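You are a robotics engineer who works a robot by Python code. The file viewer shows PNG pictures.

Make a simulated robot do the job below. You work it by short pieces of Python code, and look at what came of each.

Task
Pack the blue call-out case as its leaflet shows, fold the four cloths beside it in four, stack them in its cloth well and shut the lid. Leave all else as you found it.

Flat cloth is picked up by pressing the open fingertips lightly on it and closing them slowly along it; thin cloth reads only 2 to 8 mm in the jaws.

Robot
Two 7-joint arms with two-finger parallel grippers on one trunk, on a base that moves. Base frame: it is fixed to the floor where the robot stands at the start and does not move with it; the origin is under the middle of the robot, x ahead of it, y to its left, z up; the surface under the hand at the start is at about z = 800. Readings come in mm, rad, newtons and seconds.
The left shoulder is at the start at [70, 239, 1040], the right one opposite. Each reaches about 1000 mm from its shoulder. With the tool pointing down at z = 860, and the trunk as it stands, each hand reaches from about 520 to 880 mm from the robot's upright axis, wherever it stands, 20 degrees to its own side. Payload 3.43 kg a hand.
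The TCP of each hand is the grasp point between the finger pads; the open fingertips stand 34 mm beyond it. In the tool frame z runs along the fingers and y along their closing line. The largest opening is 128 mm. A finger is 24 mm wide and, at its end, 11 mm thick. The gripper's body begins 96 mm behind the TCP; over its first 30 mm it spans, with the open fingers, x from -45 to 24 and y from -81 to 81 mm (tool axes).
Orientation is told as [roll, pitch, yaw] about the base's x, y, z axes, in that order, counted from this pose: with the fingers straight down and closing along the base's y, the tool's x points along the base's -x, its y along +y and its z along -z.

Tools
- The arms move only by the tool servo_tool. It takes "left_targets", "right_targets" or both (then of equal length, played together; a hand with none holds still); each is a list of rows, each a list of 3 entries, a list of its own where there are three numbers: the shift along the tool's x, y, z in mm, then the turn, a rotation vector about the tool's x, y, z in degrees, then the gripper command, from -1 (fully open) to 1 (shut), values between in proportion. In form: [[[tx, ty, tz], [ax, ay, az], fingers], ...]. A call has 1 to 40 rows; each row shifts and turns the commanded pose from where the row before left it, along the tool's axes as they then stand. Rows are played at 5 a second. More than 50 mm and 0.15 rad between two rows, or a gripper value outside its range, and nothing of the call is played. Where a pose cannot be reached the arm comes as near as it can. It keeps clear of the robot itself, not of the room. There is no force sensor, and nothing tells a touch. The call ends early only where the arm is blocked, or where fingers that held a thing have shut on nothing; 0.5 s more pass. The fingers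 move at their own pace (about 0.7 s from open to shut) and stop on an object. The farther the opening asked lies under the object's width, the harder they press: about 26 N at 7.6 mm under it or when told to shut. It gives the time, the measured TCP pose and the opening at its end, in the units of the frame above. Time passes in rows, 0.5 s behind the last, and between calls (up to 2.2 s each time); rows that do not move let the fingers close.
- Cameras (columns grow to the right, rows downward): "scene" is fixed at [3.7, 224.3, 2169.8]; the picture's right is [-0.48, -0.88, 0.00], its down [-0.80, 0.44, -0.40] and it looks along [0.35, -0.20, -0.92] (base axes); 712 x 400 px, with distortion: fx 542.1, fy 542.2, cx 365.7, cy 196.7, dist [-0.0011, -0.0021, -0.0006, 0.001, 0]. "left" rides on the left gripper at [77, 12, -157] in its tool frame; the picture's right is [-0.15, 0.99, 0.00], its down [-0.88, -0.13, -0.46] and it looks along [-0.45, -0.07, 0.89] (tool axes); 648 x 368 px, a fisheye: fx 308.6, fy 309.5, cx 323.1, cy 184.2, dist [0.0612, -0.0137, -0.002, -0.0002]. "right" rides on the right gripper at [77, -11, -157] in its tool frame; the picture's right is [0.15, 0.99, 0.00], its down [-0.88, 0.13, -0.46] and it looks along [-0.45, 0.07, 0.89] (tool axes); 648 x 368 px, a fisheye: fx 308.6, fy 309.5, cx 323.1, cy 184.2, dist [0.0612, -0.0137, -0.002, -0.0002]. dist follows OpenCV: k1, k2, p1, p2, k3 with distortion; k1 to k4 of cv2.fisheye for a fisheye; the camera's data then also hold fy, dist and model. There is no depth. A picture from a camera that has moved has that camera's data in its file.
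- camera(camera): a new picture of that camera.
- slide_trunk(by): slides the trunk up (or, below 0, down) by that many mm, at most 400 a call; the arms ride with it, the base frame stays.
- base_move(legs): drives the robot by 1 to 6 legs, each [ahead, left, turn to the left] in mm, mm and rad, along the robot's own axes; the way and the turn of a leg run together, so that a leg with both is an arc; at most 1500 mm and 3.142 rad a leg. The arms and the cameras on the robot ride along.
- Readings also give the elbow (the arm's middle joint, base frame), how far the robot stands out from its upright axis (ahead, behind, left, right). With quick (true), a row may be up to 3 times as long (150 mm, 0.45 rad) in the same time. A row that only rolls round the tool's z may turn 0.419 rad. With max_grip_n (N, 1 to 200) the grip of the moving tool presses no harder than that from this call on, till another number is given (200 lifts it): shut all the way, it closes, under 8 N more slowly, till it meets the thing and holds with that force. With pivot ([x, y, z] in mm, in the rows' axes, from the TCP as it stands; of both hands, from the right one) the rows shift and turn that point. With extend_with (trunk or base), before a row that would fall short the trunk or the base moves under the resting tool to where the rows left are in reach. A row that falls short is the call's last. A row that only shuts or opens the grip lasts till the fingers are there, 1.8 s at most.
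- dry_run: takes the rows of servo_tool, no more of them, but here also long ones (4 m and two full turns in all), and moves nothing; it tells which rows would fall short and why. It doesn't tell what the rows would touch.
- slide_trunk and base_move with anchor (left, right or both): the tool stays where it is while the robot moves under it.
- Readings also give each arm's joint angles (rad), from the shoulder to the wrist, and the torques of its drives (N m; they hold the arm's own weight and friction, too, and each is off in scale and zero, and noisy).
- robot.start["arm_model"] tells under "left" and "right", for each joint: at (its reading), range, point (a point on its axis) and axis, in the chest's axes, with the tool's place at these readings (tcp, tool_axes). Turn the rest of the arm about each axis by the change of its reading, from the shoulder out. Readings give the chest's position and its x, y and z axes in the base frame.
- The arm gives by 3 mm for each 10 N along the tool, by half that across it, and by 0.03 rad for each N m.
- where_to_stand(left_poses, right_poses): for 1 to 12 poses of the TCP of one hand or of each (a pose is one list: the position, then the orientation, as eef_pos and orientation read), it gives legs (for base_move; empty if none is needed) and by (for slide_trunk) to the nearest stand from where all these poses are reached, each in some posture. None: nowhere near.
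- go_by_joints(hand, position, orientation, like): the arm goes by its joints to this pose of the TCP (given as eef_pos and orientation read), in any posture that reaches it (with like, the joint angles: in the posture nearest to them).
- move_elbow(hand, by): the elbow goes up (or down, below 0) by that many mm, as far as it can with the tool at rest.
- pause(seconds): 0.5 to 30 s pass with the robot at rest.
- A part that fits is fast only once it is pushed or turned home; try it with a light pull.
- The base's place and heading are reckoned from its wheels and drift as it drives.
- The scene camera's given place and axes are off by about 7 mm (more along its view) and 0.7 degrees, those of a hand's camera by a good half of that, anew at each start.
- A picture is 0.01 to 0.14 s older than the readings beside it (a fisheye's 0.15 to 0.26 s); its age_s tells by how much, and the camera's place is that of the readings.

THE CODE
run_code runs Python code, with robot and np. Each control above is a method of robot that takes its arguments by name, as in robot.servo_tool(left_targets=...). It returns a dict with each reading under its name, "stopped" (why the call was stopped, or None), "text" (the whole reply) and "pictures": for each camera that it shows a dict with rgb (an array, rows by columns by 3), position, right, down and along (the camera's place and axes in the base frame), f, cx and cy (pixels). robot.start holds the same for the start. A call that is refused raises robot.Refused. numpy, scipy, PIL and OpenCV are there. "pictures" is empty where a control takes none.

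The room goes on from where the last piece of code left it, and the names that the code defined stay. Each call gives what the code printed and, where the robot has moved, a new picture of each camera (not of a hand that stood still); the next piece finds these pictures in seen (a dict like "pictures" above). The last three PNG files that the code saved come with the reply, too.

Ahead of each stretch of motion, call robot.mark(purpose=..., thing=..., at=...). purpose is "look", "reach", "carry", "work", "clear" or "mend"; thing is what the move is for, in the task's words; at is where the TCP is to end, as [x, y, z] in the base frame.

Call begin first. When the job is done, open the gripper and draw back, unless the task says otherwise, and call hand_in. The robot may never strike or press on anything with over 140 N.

Request:
begin()

```text
The code runs in /workdir/runs/start0.
time_s: 0.0
left_eef_pos: [434.9, -80.4, 1058.1]
left_orientation: [0.0, 0.002, 0.0]
left_width: 127.9
left_joint angles: [2.03, 0.11, -1.384, 1.751, -1.075, 1.702, -1.422]
left_joint torques: [20.39, -0.44, 8.8, -3.48, 0.28, -0.2, 0.22]
left_elbow: [452.0, 255.0, 1236.0]
right_eef_pos: [370.8, -474.8, 1036.2]
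right_orientation: [0.002, 0.002, 0.002]
right_width: 127.9
right_joint angles: [0.15, 1.963, 0.248, 2.1, -1.028, 1.7, -2.559]
right_joint torques: [5.35, 19.72, 9.48, -3.57, -0.14, 0.18, -0.11]
right_elbow: [76.0, -632.0, 1214.0]
trunk travel left (down, up): [-520.0, 420.0]
robot x, y, heading: [3.5, 0.3, -0.001]
stands out: [530.0, 300.0, 320.0, 720.0]
chest position: [3.0, -2.2, 1039.8]
chest axes: [[1.0, 0.0, -0.0029], [0.0, 1.0, 0.0021], [0.0029, -0.0021, 1.0]]
at 0 s; pictures: scene, right, left
```

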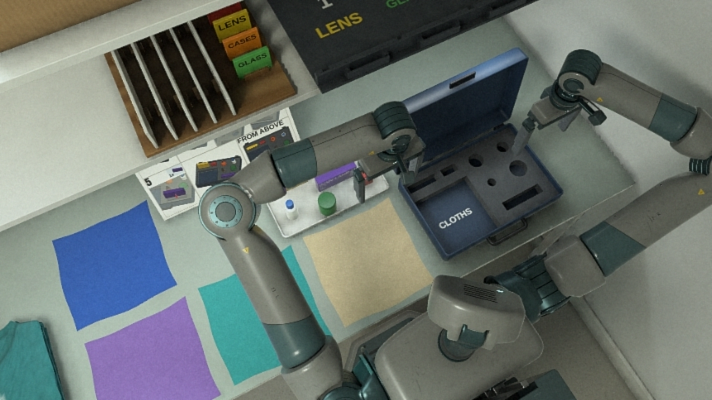

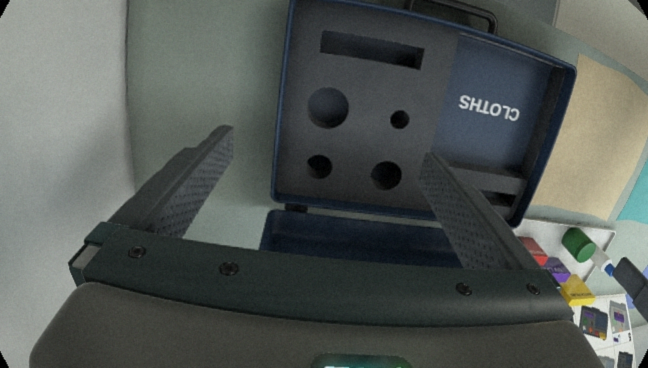

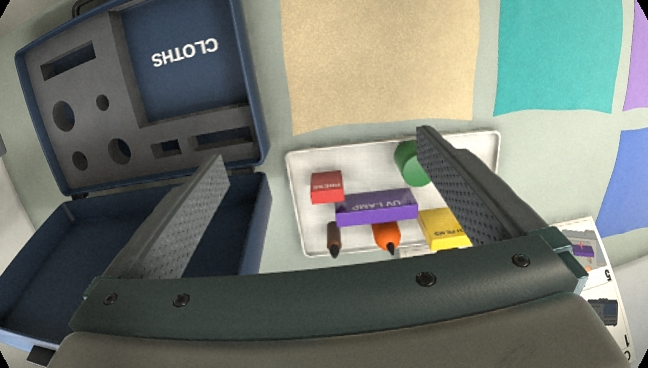

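```python
import cv2, os, json
from PIL import Image
print(robot.start.keys())
for k,v in robot.start['pictures'].items():
    print(k,{a:(b if a!='rgb' else b.shape) for a,b in v.items()})
print(robot.start['arm_model'])
def save(name,rgb,scale=2,crop=None):
    im=Image.fromarray(np.asarray(rgb).astype(np.uint8))
    if crop: im=im.crop(crop)
    im=im.resize((int(im.width*scale),int(im.height*scale)),Image.BICUBIC)
    im.save(name)
P=robot.start['pictures']
save('s.png',P['scene']['rgb'],2.5)
save('l.png',P['left']['rgb'],2.5)
save('r.png',P['right']['rgb'],2.5)
print(os.getcwd())
```

```text
dict_keys(['stopped', 'text', 'time_s', 'left_eef_pos', 'left_orientation', 'left_width', 'left_joint angles', 'left_joint torques', 'left_elbow', 'right_eef_pos', 'right_orientation', 'right_width', 'right_joint angles', 'right_joint torques', 'right_elbow', 'trunk travel left (down, up)', 'robot x, y, heading', 'stands out', 'chest position', 'chest axes', 'pictures', 'arm_model'])
scene {'position': array([   3.7,  224.3, 2169.8]), 'right': array([-0.4839, -0.8751,  0.    ]), 'down': array([-0.8008,  0.4428, -0.4034]), 'along': array([ 0.353 , -0.1952, -0.915 ]), 'f': 542.1, 'cx': 365.7, 'cy': 196.7, 'fy': 542.2, 'dist': array([-0.0011, -0.0021, -0.0006,  0.001 ,  0.    ]), 'model': 'radial', 'age_s': 0.029, 'rgb': (400, 712, 3)}
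right {'position': array([ 294.2, -486.5, 1193.6]), 'right': array([-0.1475,  0.9891,  0.0029]), 'down': array([0.8815, 0.13  , 0.454 ]), 'along': array([ 0.4487,  0.0695, -0.891 ]), 'f': 308.6, 'cx': 323.1, 'cy': 184.2, 'fy': 309.5, 'dist': array([ 0.0612, -0.0137, -0.002 , -0.0002]), 'model': 'fisheye', 'age_s': 0.177, 'rgb': (368, 648, 3)}
left {'position': array([ 357.3,  -68.5, 1215.9]), 'right': array([1.466e-01, 9.892e-01, 6.000e-04]), 'down': array([ 0.8818, -0.1309,  0.4531]), 'along': array([ 0.4482, -0.0659, -0.8915]), 'f': 308.6, 'cx': 323.1, 'cy': 184.2, 'fy': 309.5, 'dist': array([ 0.0612, -0.0137, -0.002 , -0.0002]), 'model': 'fisheye', 'age_s': 0.216, 'rgb': (368, 648, 3)}
{'left': {'at': [2.03052, 0.10996, -1.38387, 1.75109, -1.07512, 1.701, -1.42332], 'range': [[-1.15192, 2.96706], [-0.40143, 2.56563], [-2.56563, 2.56563], [0.03491, 2.51327], [-2.86234, 2.86234], [-2.00713, 2.00713], [-3.00197, 3.00197]], 'point': [[67.0, 165.4, 0.2], [67.0, 241.6, 0.1], [181.3, 255.8, 57.0], [448.5, 257.1, 197.0], [461.4, 149.4, 226.9], [427.9, -75.0, 257.4], [428.1, -75.2, 202.4]], 'axis': [[0.0, -1.0, 0.0021], [-0.4462, 0.0019, 0.8949], [-0.8895, -0.1106, -0.4433], [0.4567, -0.1865, -0.8698], [0.1463, 0.9802, -0.1334], [0.9891, -0.147, 0.004], [-0.0035, 0.0041, 1.0]], 'slides': [False, False, False, False, False, False, False], 'tcp': [428.7, -76.0, 21.4], 'tool_axes': [[-1.0, 0.0, -0.0035], [0.0, 1.0, -0.0041], [0.0035, -0.0041, -1.0]]}, 'right': {'at': [0.1508, 1.96367, 0.24853, 2.09893, -1.0273, 1.69978, -2.559], 'range': [[-1.15192, 2.96706], [-0.40143, 2.56563], [-2.56563, 2.56563], [0.03491, 2.51327], [-2.86234, 2.86234], [-2.00713, 2.00713], [-3.00197, 3.00197]], 'point': [[67.0, -161.1, 0.9], [67.0, -237.3, 1.0], [59.4, -355.9, 49.9], [72.0, -629.6, 176.1], [174.6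, -595.2, 207.0], [363.9, -469.9, 236.8], [364.1, -470.1, 181.8]], 'axis': [[0.0, -1.0, 0.0021], [-0.9882, -0.0003, -0.1531], [-0.0586, -0.923, 0.3802], [-0.3801, 0.3728, 0.8465], [0.8269, 0.5471, 0.1303], [-0.5513, 0.8343, -0.0041], [0.0037, -0.0024, -1.0]], 'slides': [False, False, False, False, False, False, False], 'tcp': [364.7, -470.5, 0.8], 'tool_axes': [[-1.0, -0.0014, -0.0037], [-0.0014, 1.0, -0.0024], [0.0037, -0.0024, -1.0]]}}
/workdir/runs/start0
at 0 s; pictures: s.png, l.png, r.png
```

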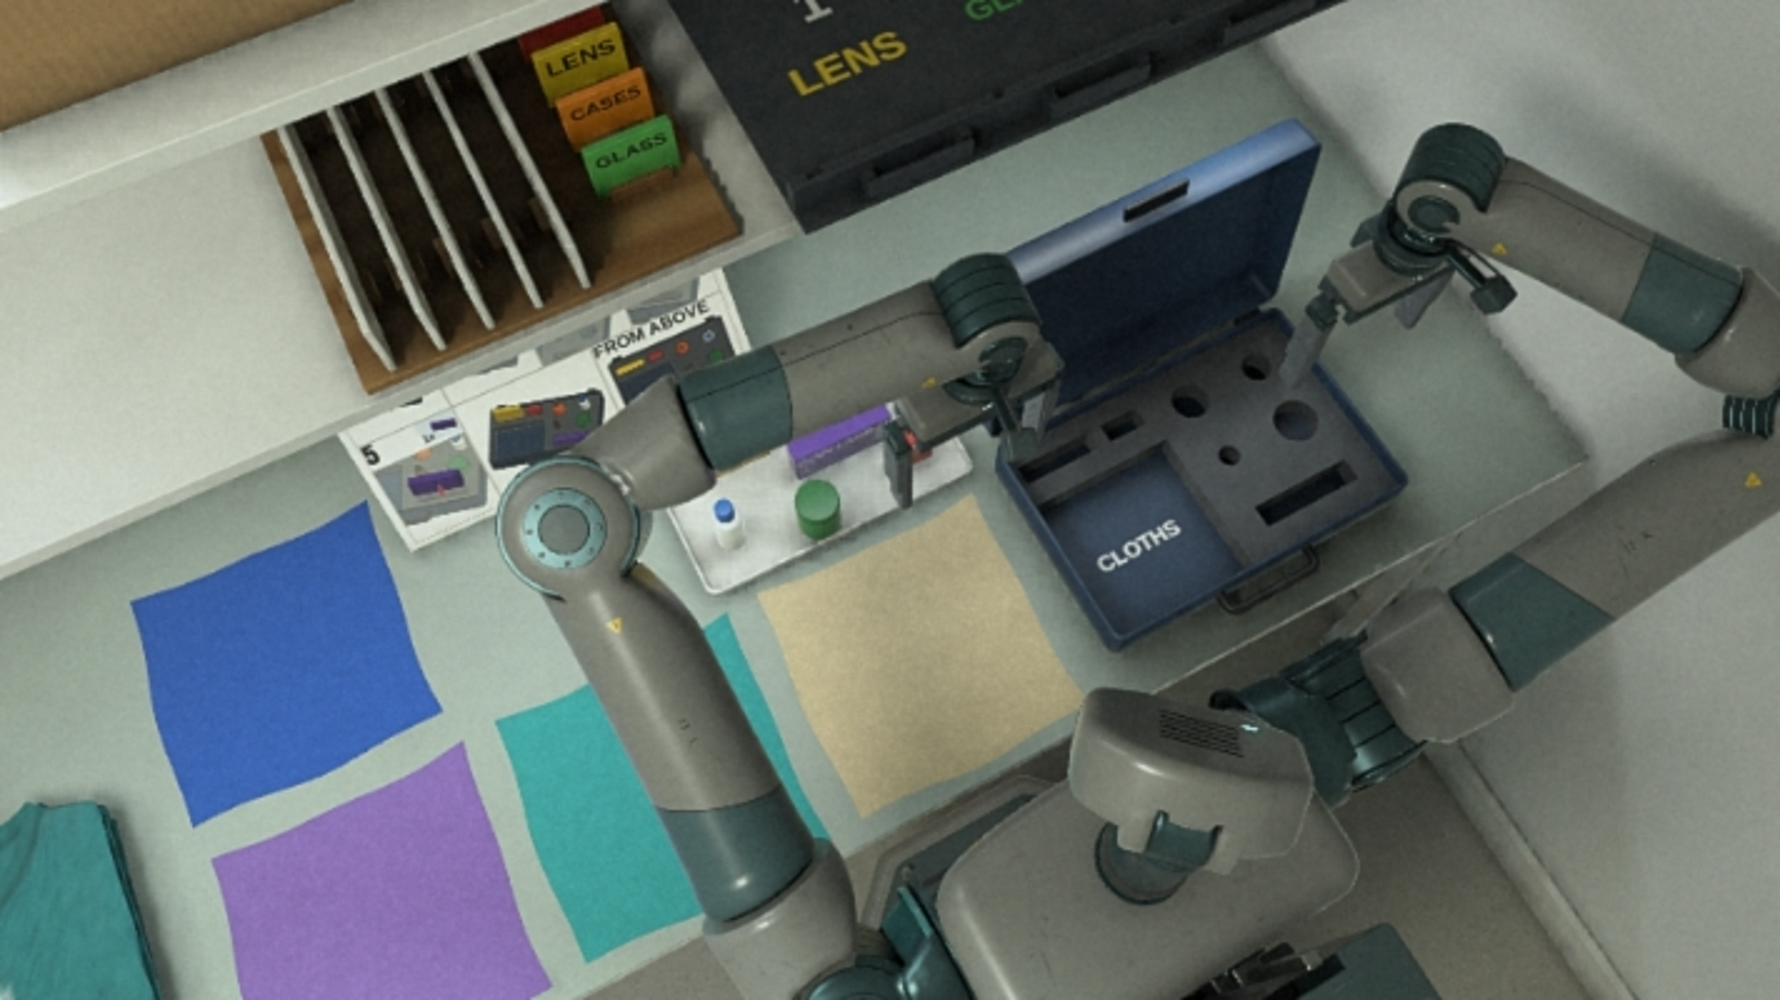

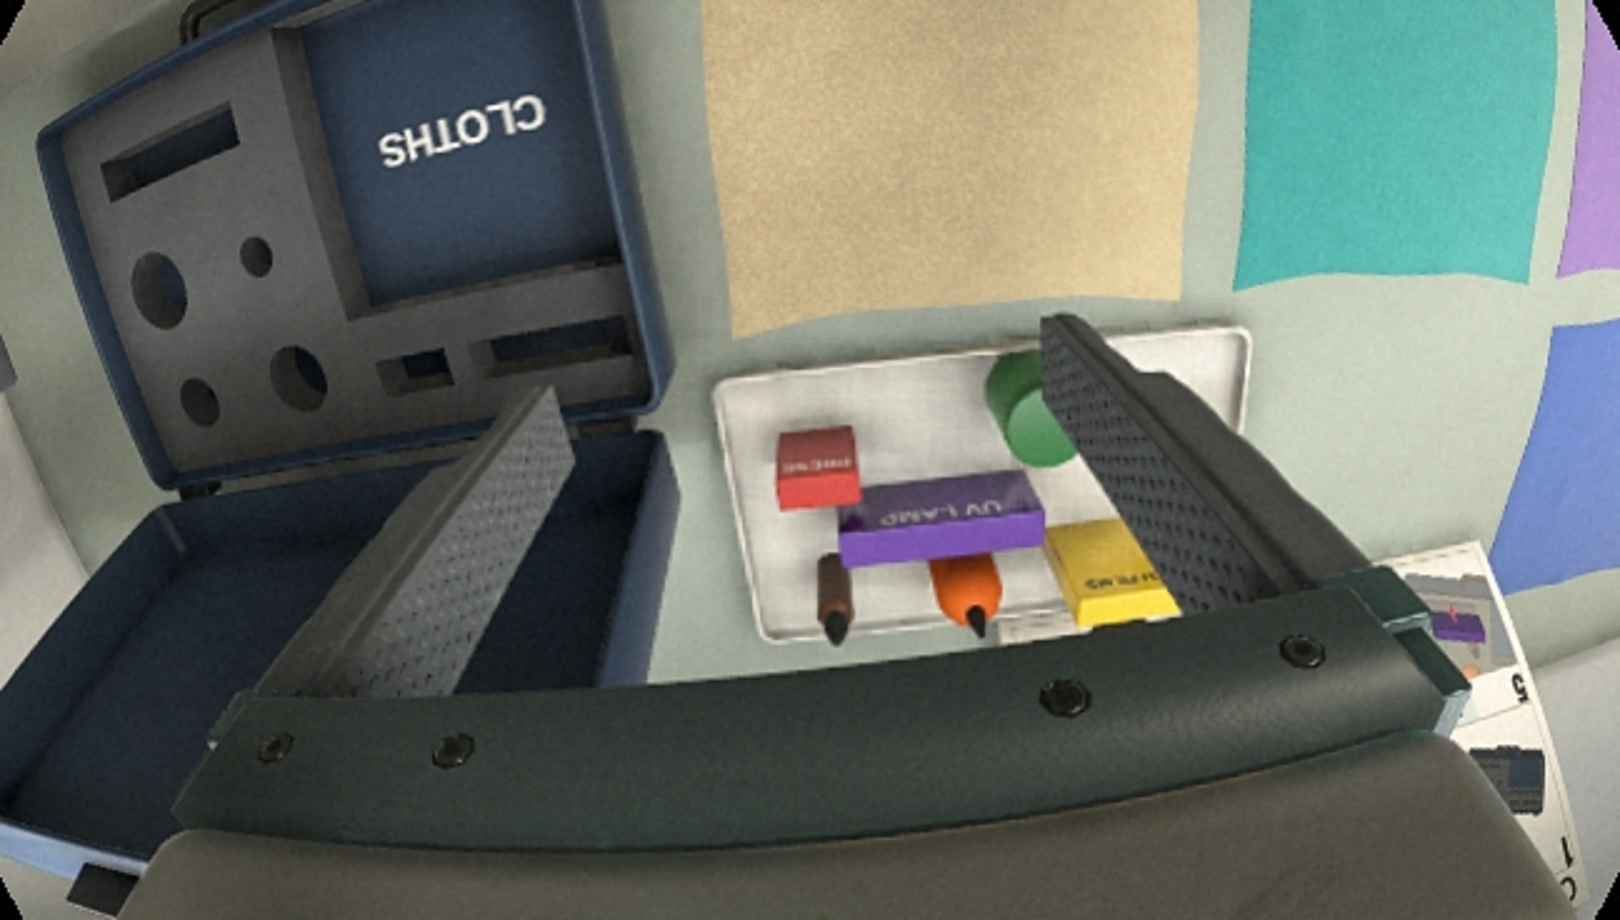

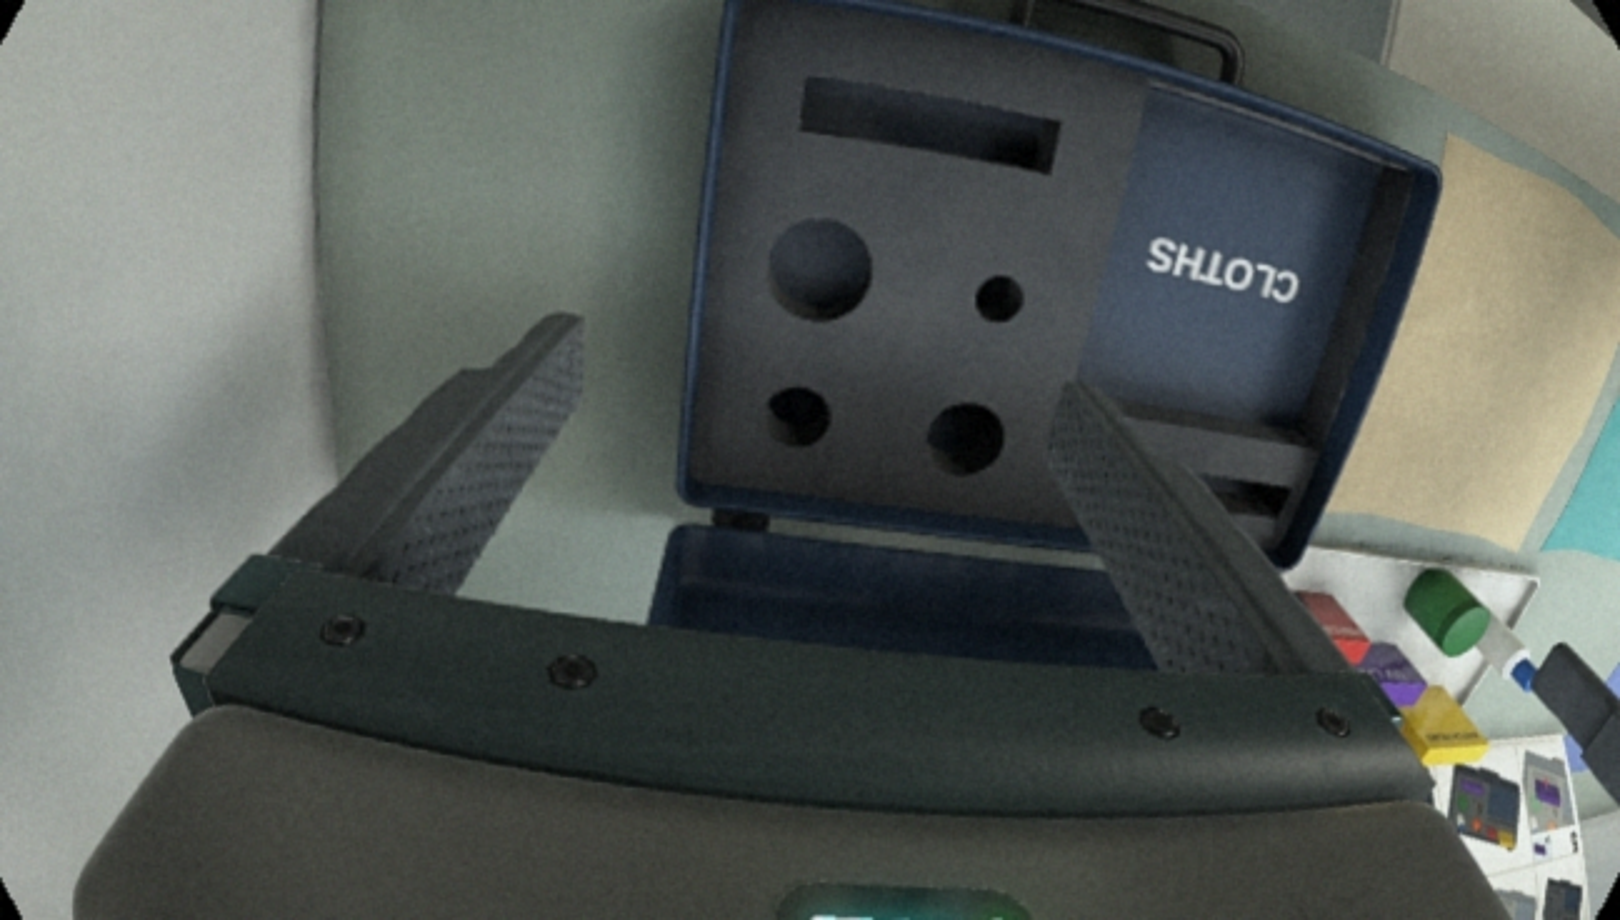

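```python
lib = r'''
import numpy as np, cv2
from PIL import Image, ImageDraw
from scipy.spatial.transform import Rotation as Rot
def camR(c): return np.array([c['right'],c['down'],c['along']],float)
def proj(c,pts):
    pts=np.asarray(pts,float); sh=pts.shape[:-1]
    p=(pts.reshape(-1,3)-np.asarray(c['position']))@camR(c).T
    d=np.asarray(c['dist'])
    if c['model']=='fisheye':
        r=np.hypot(p[:,0],p[:,1]); th=np.arctan2(r,p[:,2])
        td=th*(1+d[0]*th**2+d[1]*th**4+d[2]*th**6+d[3]*th**8)
        s=td/np.maximum(r,1e-9); x=p[:,0]*s; y=p[:,1]*s
        x[th>1.45]=-100
    else:
        x=p[:,0]/p[:,2]; y=p[:,1]/p[:,2]; r2=x*x+y*y
        k=1+d[0]*r2+d[1]*r2**2+d[4]*r2**3
        x,y=x*k+2*d[2]*x*y+d[3]*(r2+2*x*x), y*k+d[2]*(r2+2*y*y)+2*d[3]*x*y
    return np.stack([c['f']*x+c['cx'],c['fy']*y+c['cy']],-1).reshape(*sh,2)
def ray(c,uv):
    uv=np.asarray(uv,float); sh=uv.shape[:-1]; uv=uv.reshape(-1,2)
    x=(uv[:,0]-c['cx'])/c['f']; y=(uv[:,1]-c['cy'])/c['fy']; d=np.asarray(c['dist'])
    if c['model']=='fisheye':
        td=np.hypot(x,y); th=td.copy()
        for i in range(20):
            th=td/(1+d[0]*th**2+d[1]*th**4+d[2]*th**6+d[3]*th**8)
        s=np.sin(th)/np.maximum(td,1e-9)
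        v=np.stack([x*s,y*s,np.cos(th)],-1)
    else:
        K=np.array([[c['f'],0,c['cx']],[0,c['fy'],c['cy']],[0,0,1]])
        u=cv2.undistortPoints(uv.reshape(-1,1,2),K,d).reshape(-1,2)
        v=np.c_[u,np.ones(len(u))]; v/=np.linalg.norm(v,axis=1)[:,None]
    return (v@camR(c)).reshape(*sh,3)
def onz(c,uv,z):
    v=ray(c,uv); o=np.asarray(c['position'],float)
    t=(z-o[2])/v[...,2]
    return o+v*t[...,None]
def tri(*obs):
    A=np.zeros((3,3)); b=np.zeros(3); L=[]
    for c,uv in obs:
        v=ray(c,uv); M=np.eye(3)-np.outer(v,v); A+=M; b+=M@np.asarray(c['position']); L.append((M,np.asarray(c['position'])))
    p=np.linalg.solve(A,b)
    return p,[float(np.linalg.norm(M@(p-o))) for M,o in L]
def ortho(c,x0,x1,y0,y1,z,s=2.0,grid=50,name=None,gain=1.0,interp=cv2.INTER_CUBIC):
    # picture: up = +x, left = +y
    W=int((y1-y0)*s); H=int((x1-x0)*s)
    ys=y1-(np.arange(W))/s; xs=x1-(np.arange(H))/s
    X,Y=np.meshgrid(xs,ys,indexing='ij')
    uv=proj(c,np.stack([X,Y,np.full_like(X,z)],-1)).astype(np.float32)
    im=cv2.remap(np.ascontiguousarray(c['rgb']).astype(np.uint8),uv[...,0],uv[...,1],interp)
    if gain!=1: im=(255*(im/255.)**(1/gain)).astype(np.uint8)
    raw=im.copy()
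    if grid:
        ov=im.copy()
        for x in range(int(np.ceil(x0/grid))*grid,int(x1)+1,grid):
            r=int(round((x1-x)*s)); cv2.line(ov,(0,r),(W,r),(255,255,0),1)
        for y in range(int(np.ceil(y0/grid))*grid,int(y1)+1,grid):
            q=int(round((y1-y)*s)); cv2.line(ov,(q,0),(q,H),(255,255,0),1)
        im=cv2.addWeighted(ov,0.3,im,0.7,0)
        for x in range(int(np.ceil(x0/grid))*grid,int(x1)+1,grid):
            r=int(round((x1-x)*s)); cv2.putText(im,str(x),(2,r-2),0,0.45,(255,0,0),1,cv2.LINE_AA)
        for y in range(int(np.ceil(y0/grid))*grid,int(y1)+1,grid):
            q=int(round((y1-y)*s)); cv2.putText(im,str(y),(q+2,12),0,0.45,(255,0,0),1,cv2.LINE_AA)
    if name: Image.fromarray(im).save(name)
    return raw
def save(name,rgb,scale=2,crop=None,gain=1.0):
    a=np.asarray(rgb).astype(np.uint8)
    if gain!=1: a=(255*(a/255.)**(1/gain)).astype(np.uint8)
    im=Image.fromarray(a)
    if crop: im=im.crop(crop)
    im=im.resize((int(im.width*scale),int(im.height*scale)),Image.BICUBIC)
    im.save(name)
R0=np.diag([-1.,1.,-1.])
def ori2R(o): return Rot.from_euler('xyz',o).as_matrix()@R0
def R2ori(R): return Rot.from_matrix(R@R0.T).as_euler('xyz')
'''
open('lib.py','w').write(lib)
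exec(lib)
P0=robot.start['pictures']
ortho(P0['scene'],50,900,-800,1000,800,1.0,100,'o1.png')
ortho(P0['left'],100,750,-600,500,800,1.5,50,'o2.png')
ortho(P0['right'],100,750,-800,300,800,1.5,50,'o3.png')
```

```text
at 0 s; pictures: o1.png, o2.png, o3.png
```

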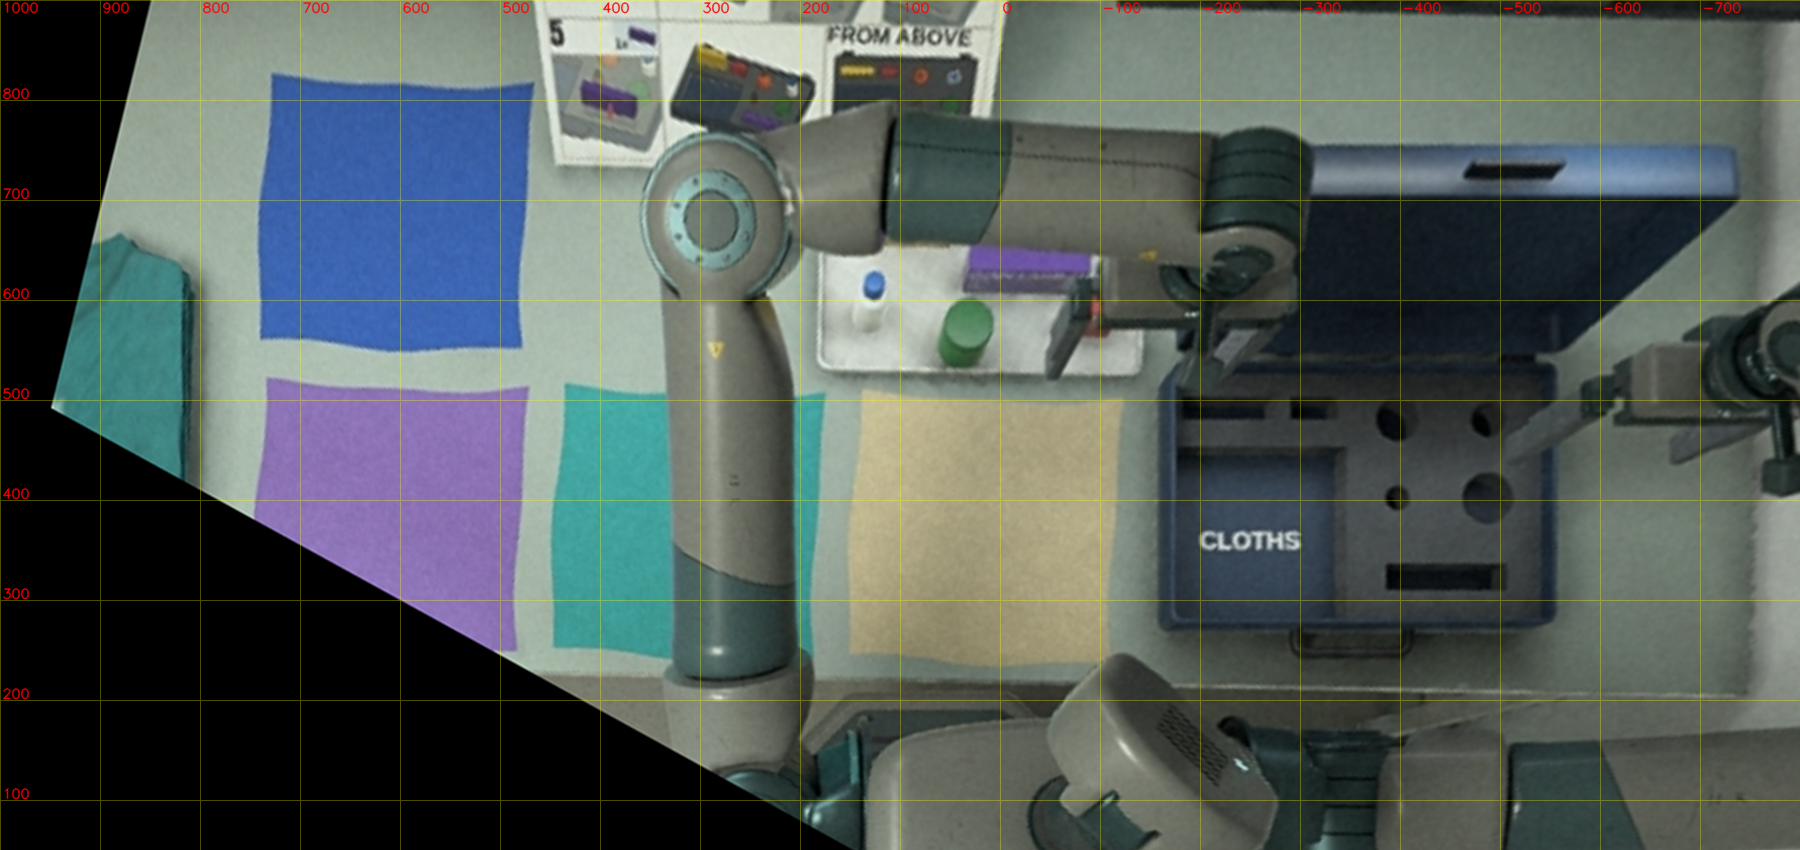

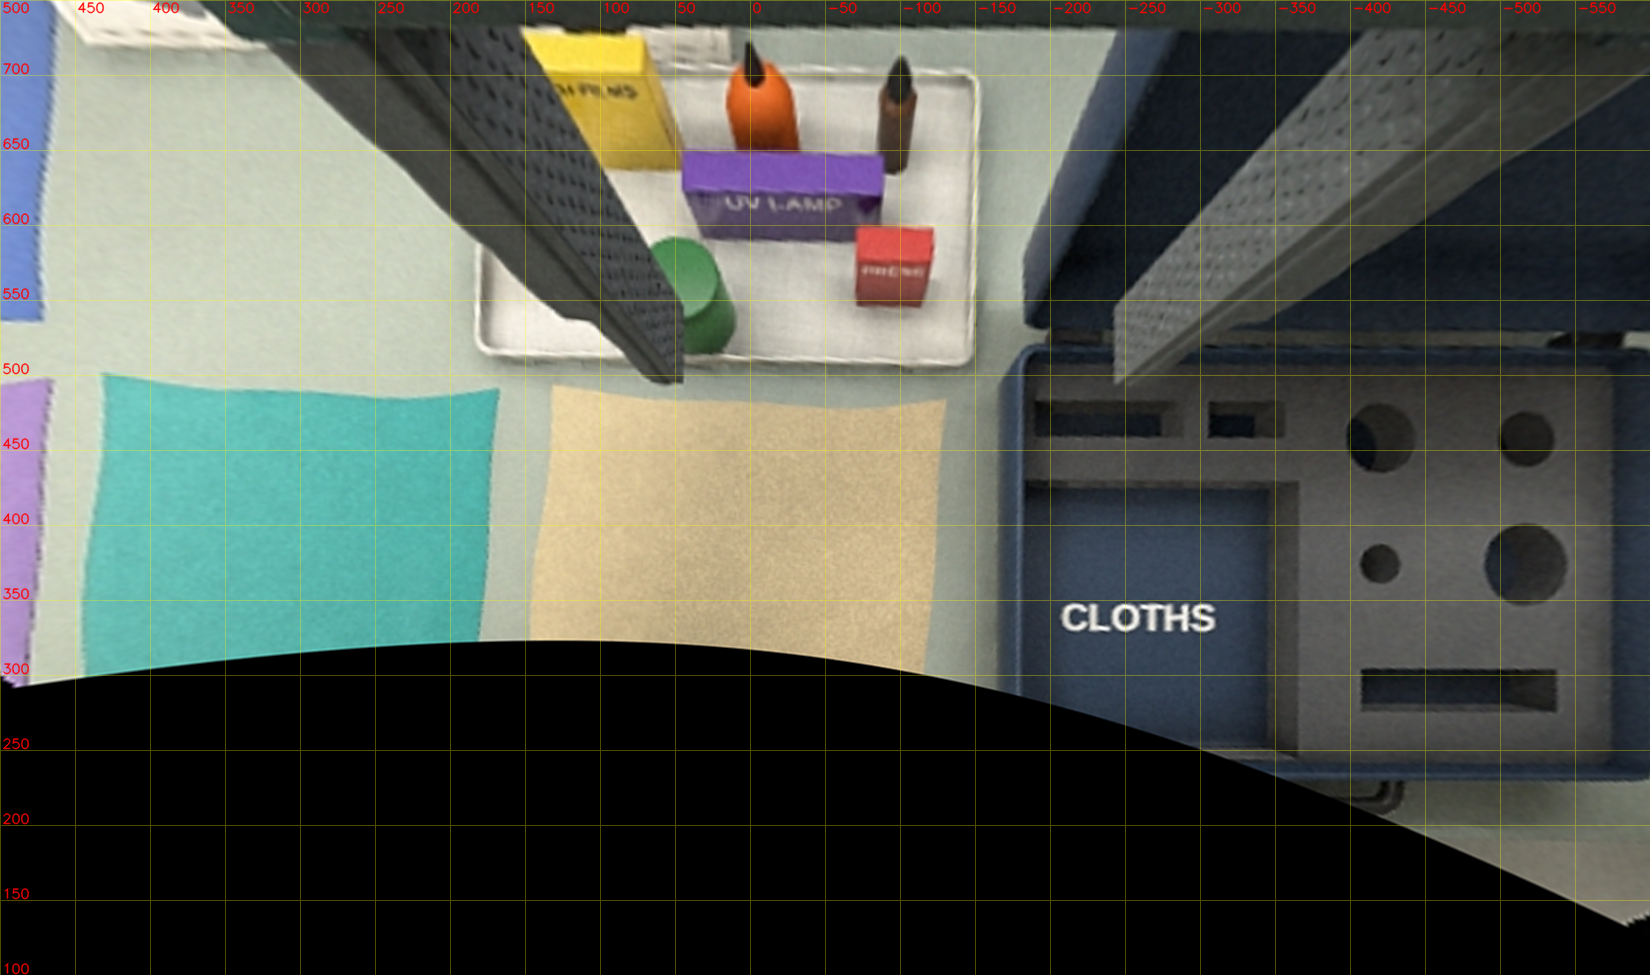

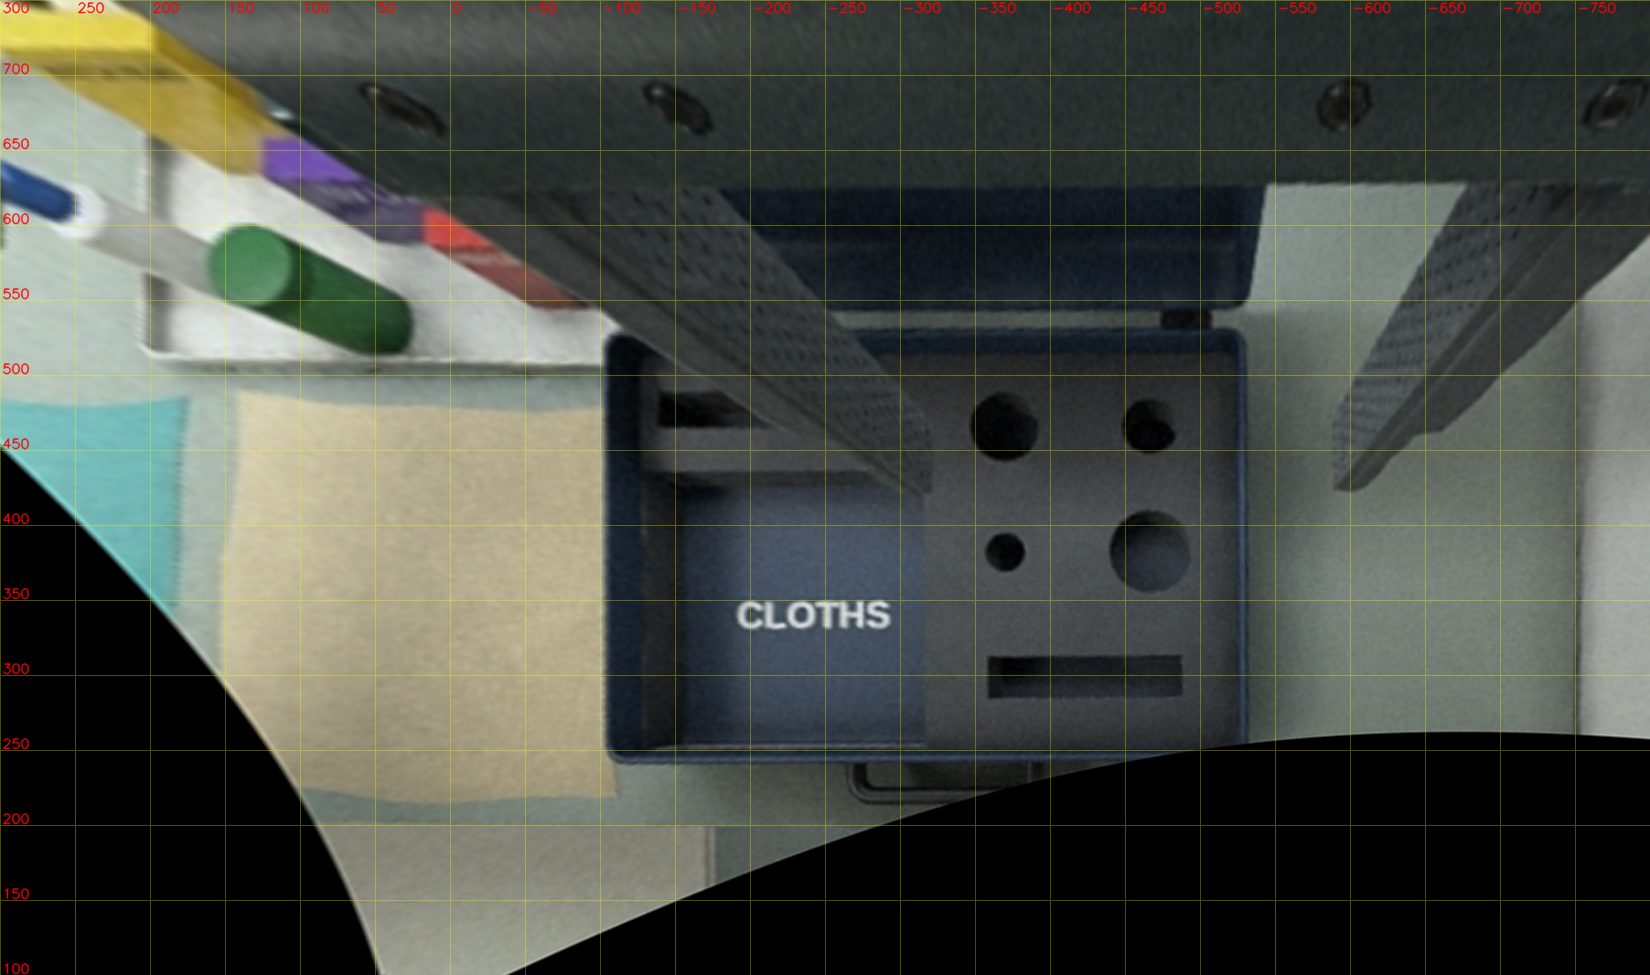

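```python
save('a.png',P0['scene']['rgb'],7,(120,90,320,240))
save('b.png',P0['left']['rgb'],7,(520,190,648,368))
save('c.png',P0['right']['rgb'],7,(500,200,648,368))
for uv in [(648,255),(612,268),(640,340),(630,300)]:
    print(uv,ray(P0['left'],uv).round(3),onz(P0['left'],uv,800).round())
```

```text
(648, 255) [ 0.514  0.771 -0.377] [925. 782. 800.]
(612, 268) [ 0.577  0.697 -0.427] [919. 610. 800.]
(640, 340) [ 0.668  0.706 -0.235] [1538. 1179.  800.]
(630, 300) [ 0.617  0.713 -0.334] [1126.  820.  800.]
at 0 s; pictures: a.png, b.png, c.png
```

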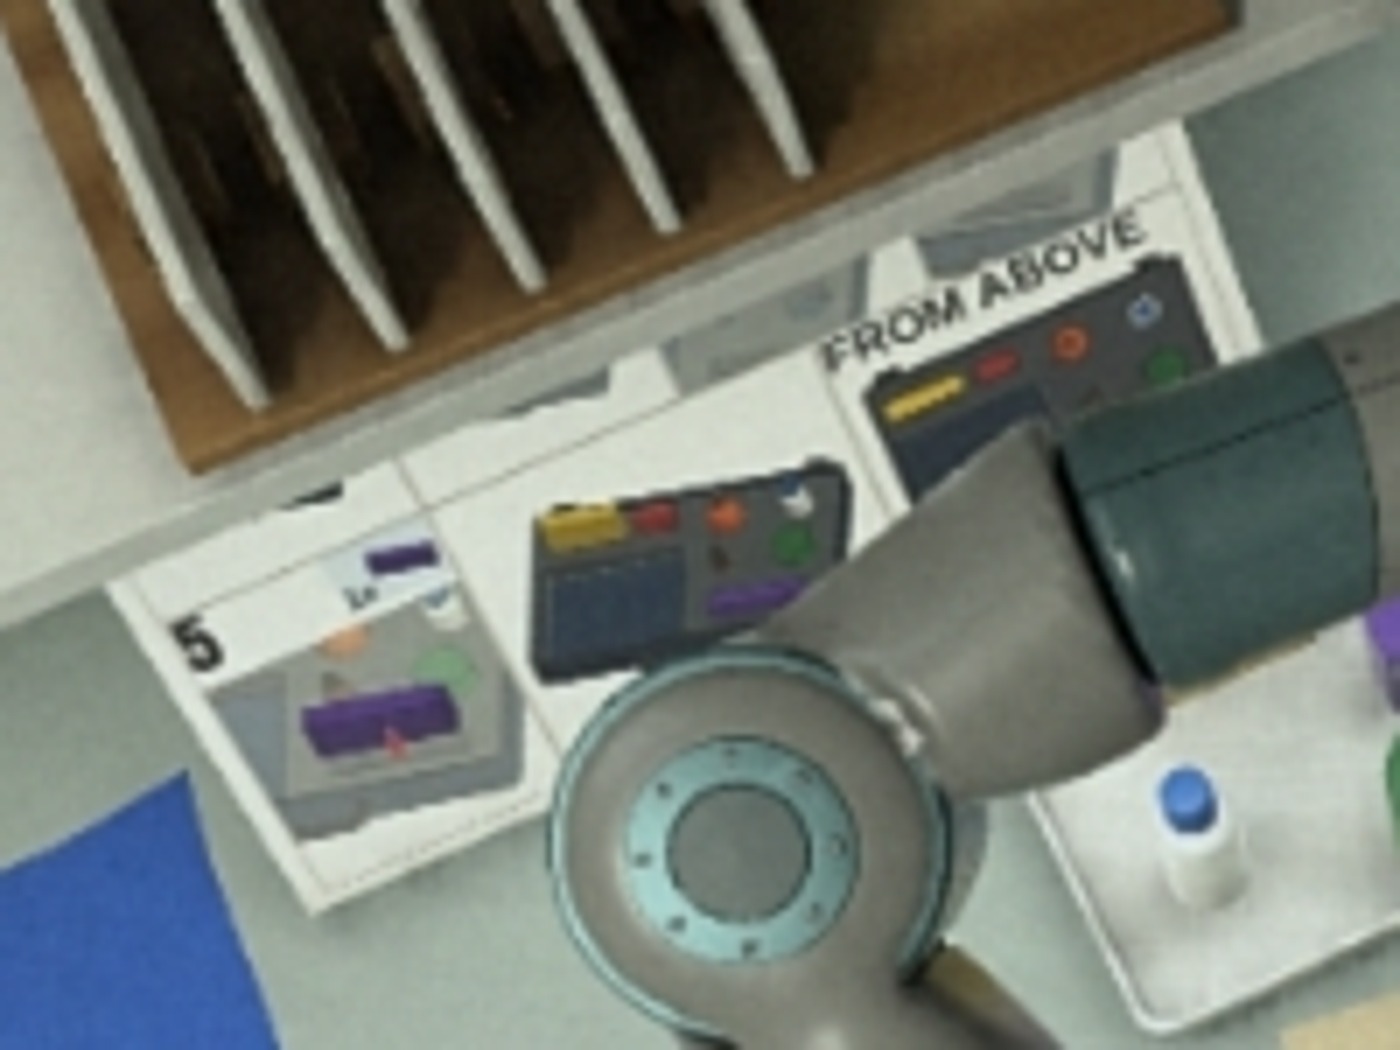

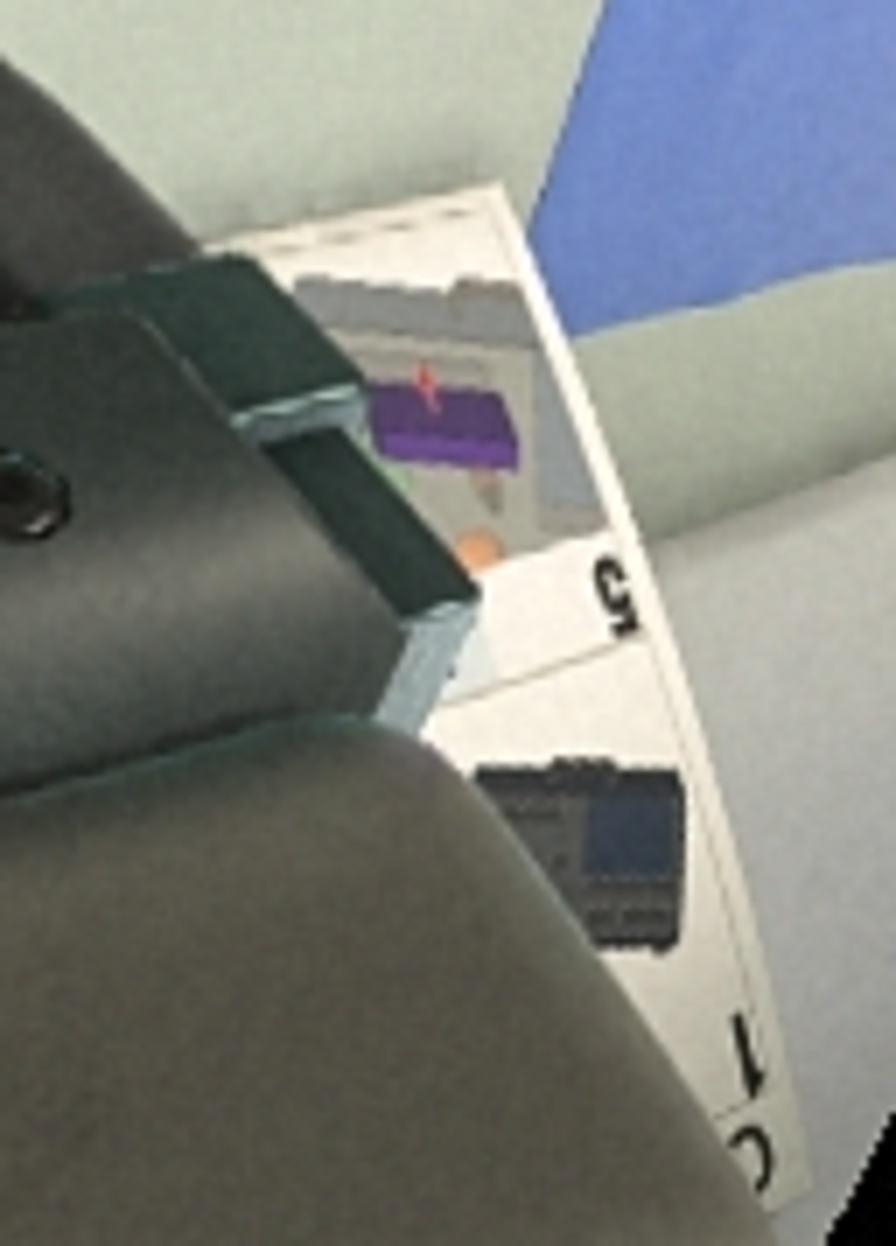

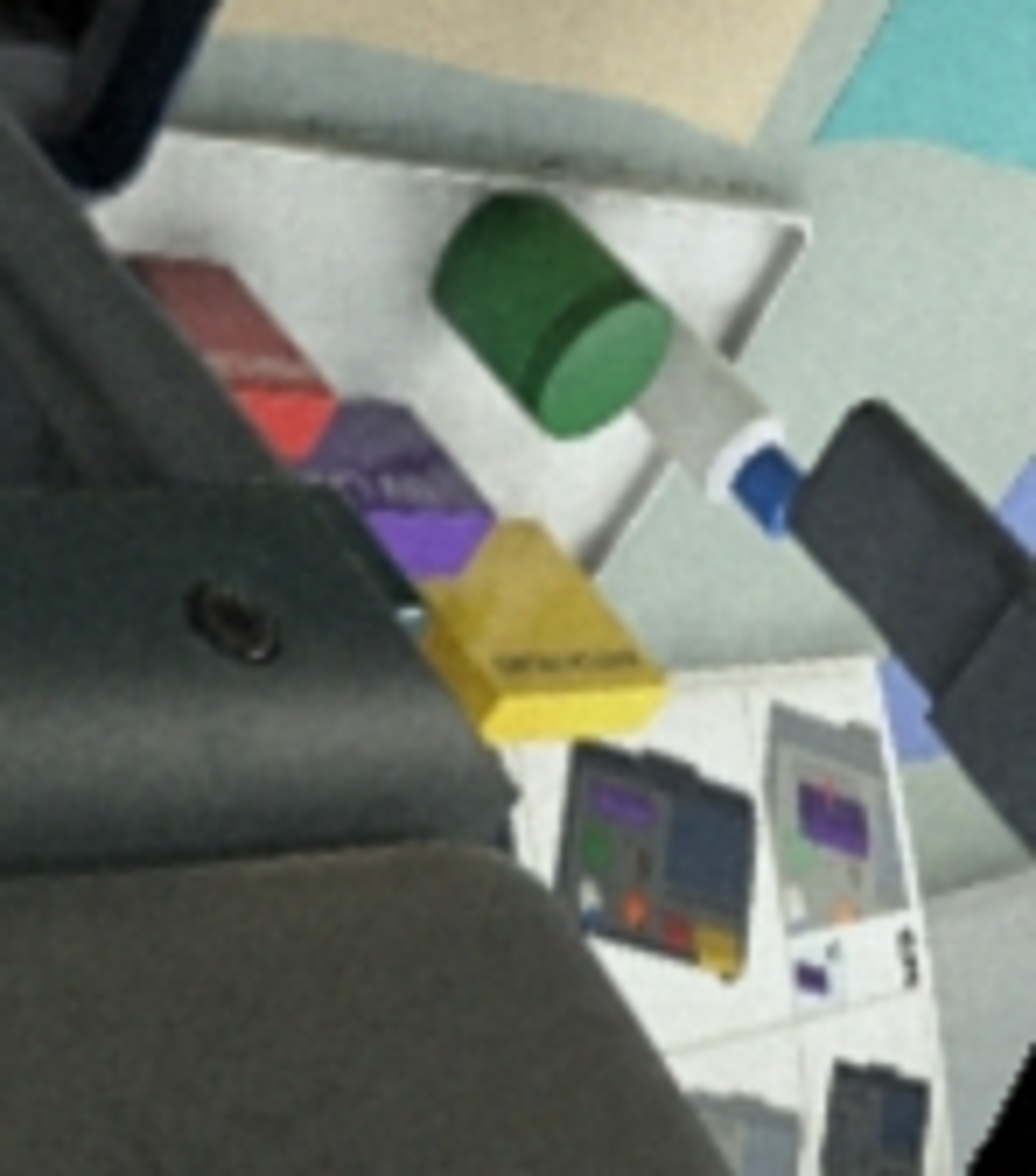

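```python
S,L,Rr=P0['scene'],P0['left'],P0['right']
def px(x,y,s,o=(0,0)): return np.array([x/s-0.5+o[0],y/s-0.5+o[1]])
print('5',tri((S,px(198,645,7,(120,90))),(L,px(615,595,7,(520,190))),(Rr,px(905,958,7,(500,200)))))
print('corner',tri((S,px(313,915,7,(120,90))),(L,px(500,183,7,(520,190))),(Rr,px(877,655,7,(500,200)))))
print('lidlatch',tri((S,px(1157,200,2.5)),(L,px(105,895,2.5))))
lib2=r'''
state={}
def upd(r):
    for k,v in r.items():
        if k not in('pictures','text'): state[k]=v
    return r
def pose(h): return np.array(state[h+'_eef_pos'],float), ori2R(state[h+'_orientation'])
def mkR(yaw=0,pitch=0,roll=0):
    # degrees; pitch>0 leans the fingers to point ahead (before the yaw)
    return ori2R(np.radians([roll,-pitch,yaw]))
def gw(w): return float(np.clip(1-2*w/128.,-1,1))
def rows_from(p,R,seq):
    rows=[]
    for q,Q,g in seq:
        rows.append([(R.T@(np.asarray(q,float)-p)).tolist(),np.degrees(Rot.from_matrix(R.T@Q).as_rotvec()).tolist(),float(g)])
        p,R=np.asarray(q,float),Q
    return rows
def seg(p,R,g,q,Q,g2,n=None,v=40,w=7.5):
    p=np.asarray(p,float);q=np.asarray(q,float)
    rv=Rot.from_matrix(R.T@Q).as_rotvec()
    if n is None: n=int(max(1,np.ceil(np.linalg.norm(q-p)/v),np.ceil(np.degrees(np.linalg.norm(rv))/w)))
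    return [(p+(q-p)*t,R@Rot.from_rotvec(rv*t).as_matrix(),g+(g2-g)*t) for t in np.arange(1,n+1)/n]
'''
open('lib2.py','w').write(lib2); exec(lib2)
upd(robot.start)
p,R=pose('left')
sq=seg(p,R,-1,[490,150,1060],mkR(0,45),-1)
d=robot.dry_run(left_targets=rows_from(p,R,sq))
print(d)
```

```text
5 (array([783.11958747, 425.91044357, 914.7502832 ]), [10.286095979583811, 4.993657444440714, 10.58544898425232])
corner (array([718.07921419, 442.5233802 , 807.54172038]), [11.903782318980284, 6.1184569308553005, 11.624425602594794])
lidlatch (array([ 545.94892498, -341.97486372, 1128.13292596]), [11.608484340876016, 11.608484340876185])
{'stopped': None, 'text': 'every row is in reach', 'every row is in reach': '', 'pictures': {}}
at 0 s; pictures: scene
```

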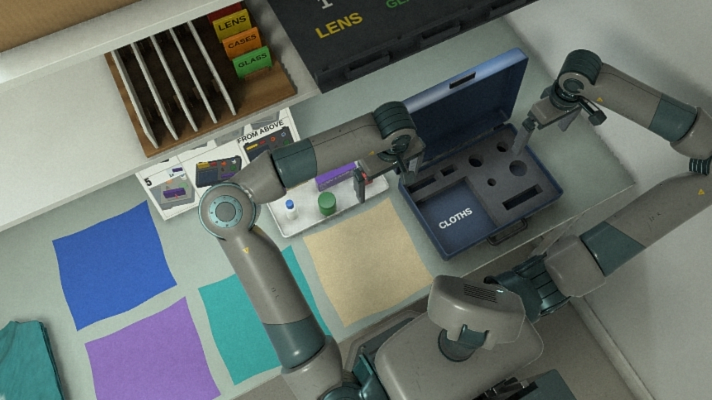

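```python
p,R=pose('left')
sq=seg(p,R,-1,[500,70,1075],mkR(18,50),-1)
rows=rows_from(p,R,sq)
print(robot.dry_run(left_targets=rows)['text'])
robot.mark(purpose='look',thing='leaflet',at=[500,70,1075])
r=upd(robot.servo_tool(left_targets=rows))
print(r['text']); print(r['pictures'].keys())
```

```text
every row is in reach
time_s: 2.9
left_eef_pos: [498.7, 71.2, 1075.4]
left_orientation: [0.002, -0.873, 0.312]
left_width: 127.9
left_joint angles: [2.347, 0.302, -1.712, 2.285, -1.634, 1.71, -0.939]
left_joint torques: [16.69, -2.21, 6.74, -4.63, -0.3, 0.36, 0.32]
left_elbow: [372.0, 336.0, 1330.0]
right_eef_pos: [371.1, -475.3, 1036.0]
right_orientation: [0.002, 0.004, 0.002]
right_width: 127.9
right_joint angles: [0.148, 1.963, 0.248, 2.094, -1.028, 1.7, -2.562]
right_joint torques: [5.55, 19.54, 9.97, -3.44, -0.27, 0.19, -0.06]
right_elbow: [76.0, -632.0, 1214.0]
left joints allow a turn about the tool's z of: [1.92, -3.84]
trunk travel left (down, up): [-520.0, 420.0]
robot x, y, heading: [3.5, 0.3, -0.001]
stands out: [550.0, 300.0, 410.0, 720.0]
chest position: [2.6, -1.7, 1039.6]
chest axes: [[1.0, 0.0001, -0.0025], [0.0, 1.0, 0.0016], [0.0025, -0.0016, 1.0]]
dict_keys([])
at 3 s; pictures: scene, left
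```

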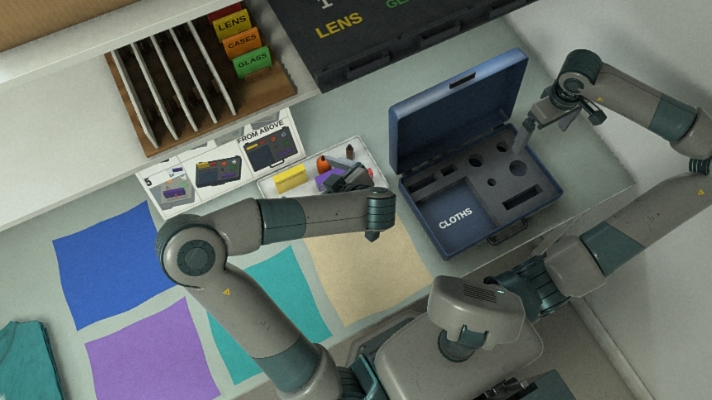

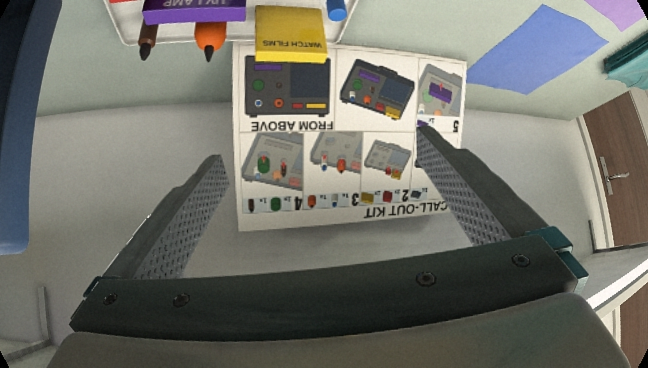

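```python
def snap(cam,n=4):
    cs=[robot.camera(camera=cam)['pictures'][cam] for i in range(n)]
    c=dict(cs[-1]); c['rgb']=np.clip(np.mean([x['rgb'].astype(float) for x in cs],0)+0.5,0,255).astype(np.uint8)
    return c
V={'S0':S,'L0':L,'R0':Rr}
V['L1']=snap('left',6); V['S1']=snap('scene',6); V['R1']=snap('right',6)
print(V['L1']['position'],V['R1']['position'],V['R0']['position'])
im=Image.fromarray(V['L1']['rgb']).crop((220,30,480,240)).rotate(180).resize((260*6,210*6),Image.LANCZOS); im.save('a.png')
save('b.png',V['S1']['rgb'],6,(130,100,410,250))
save('c.png',V['L1']['rgb'],2.5)
```

```text
[ 333.    30.2 1117.7] [ 294.7 -487.  1193.6] [ 294.2 -486.5 1193.6]
at 3 s; pictures: a.png, b.png, c.png
```

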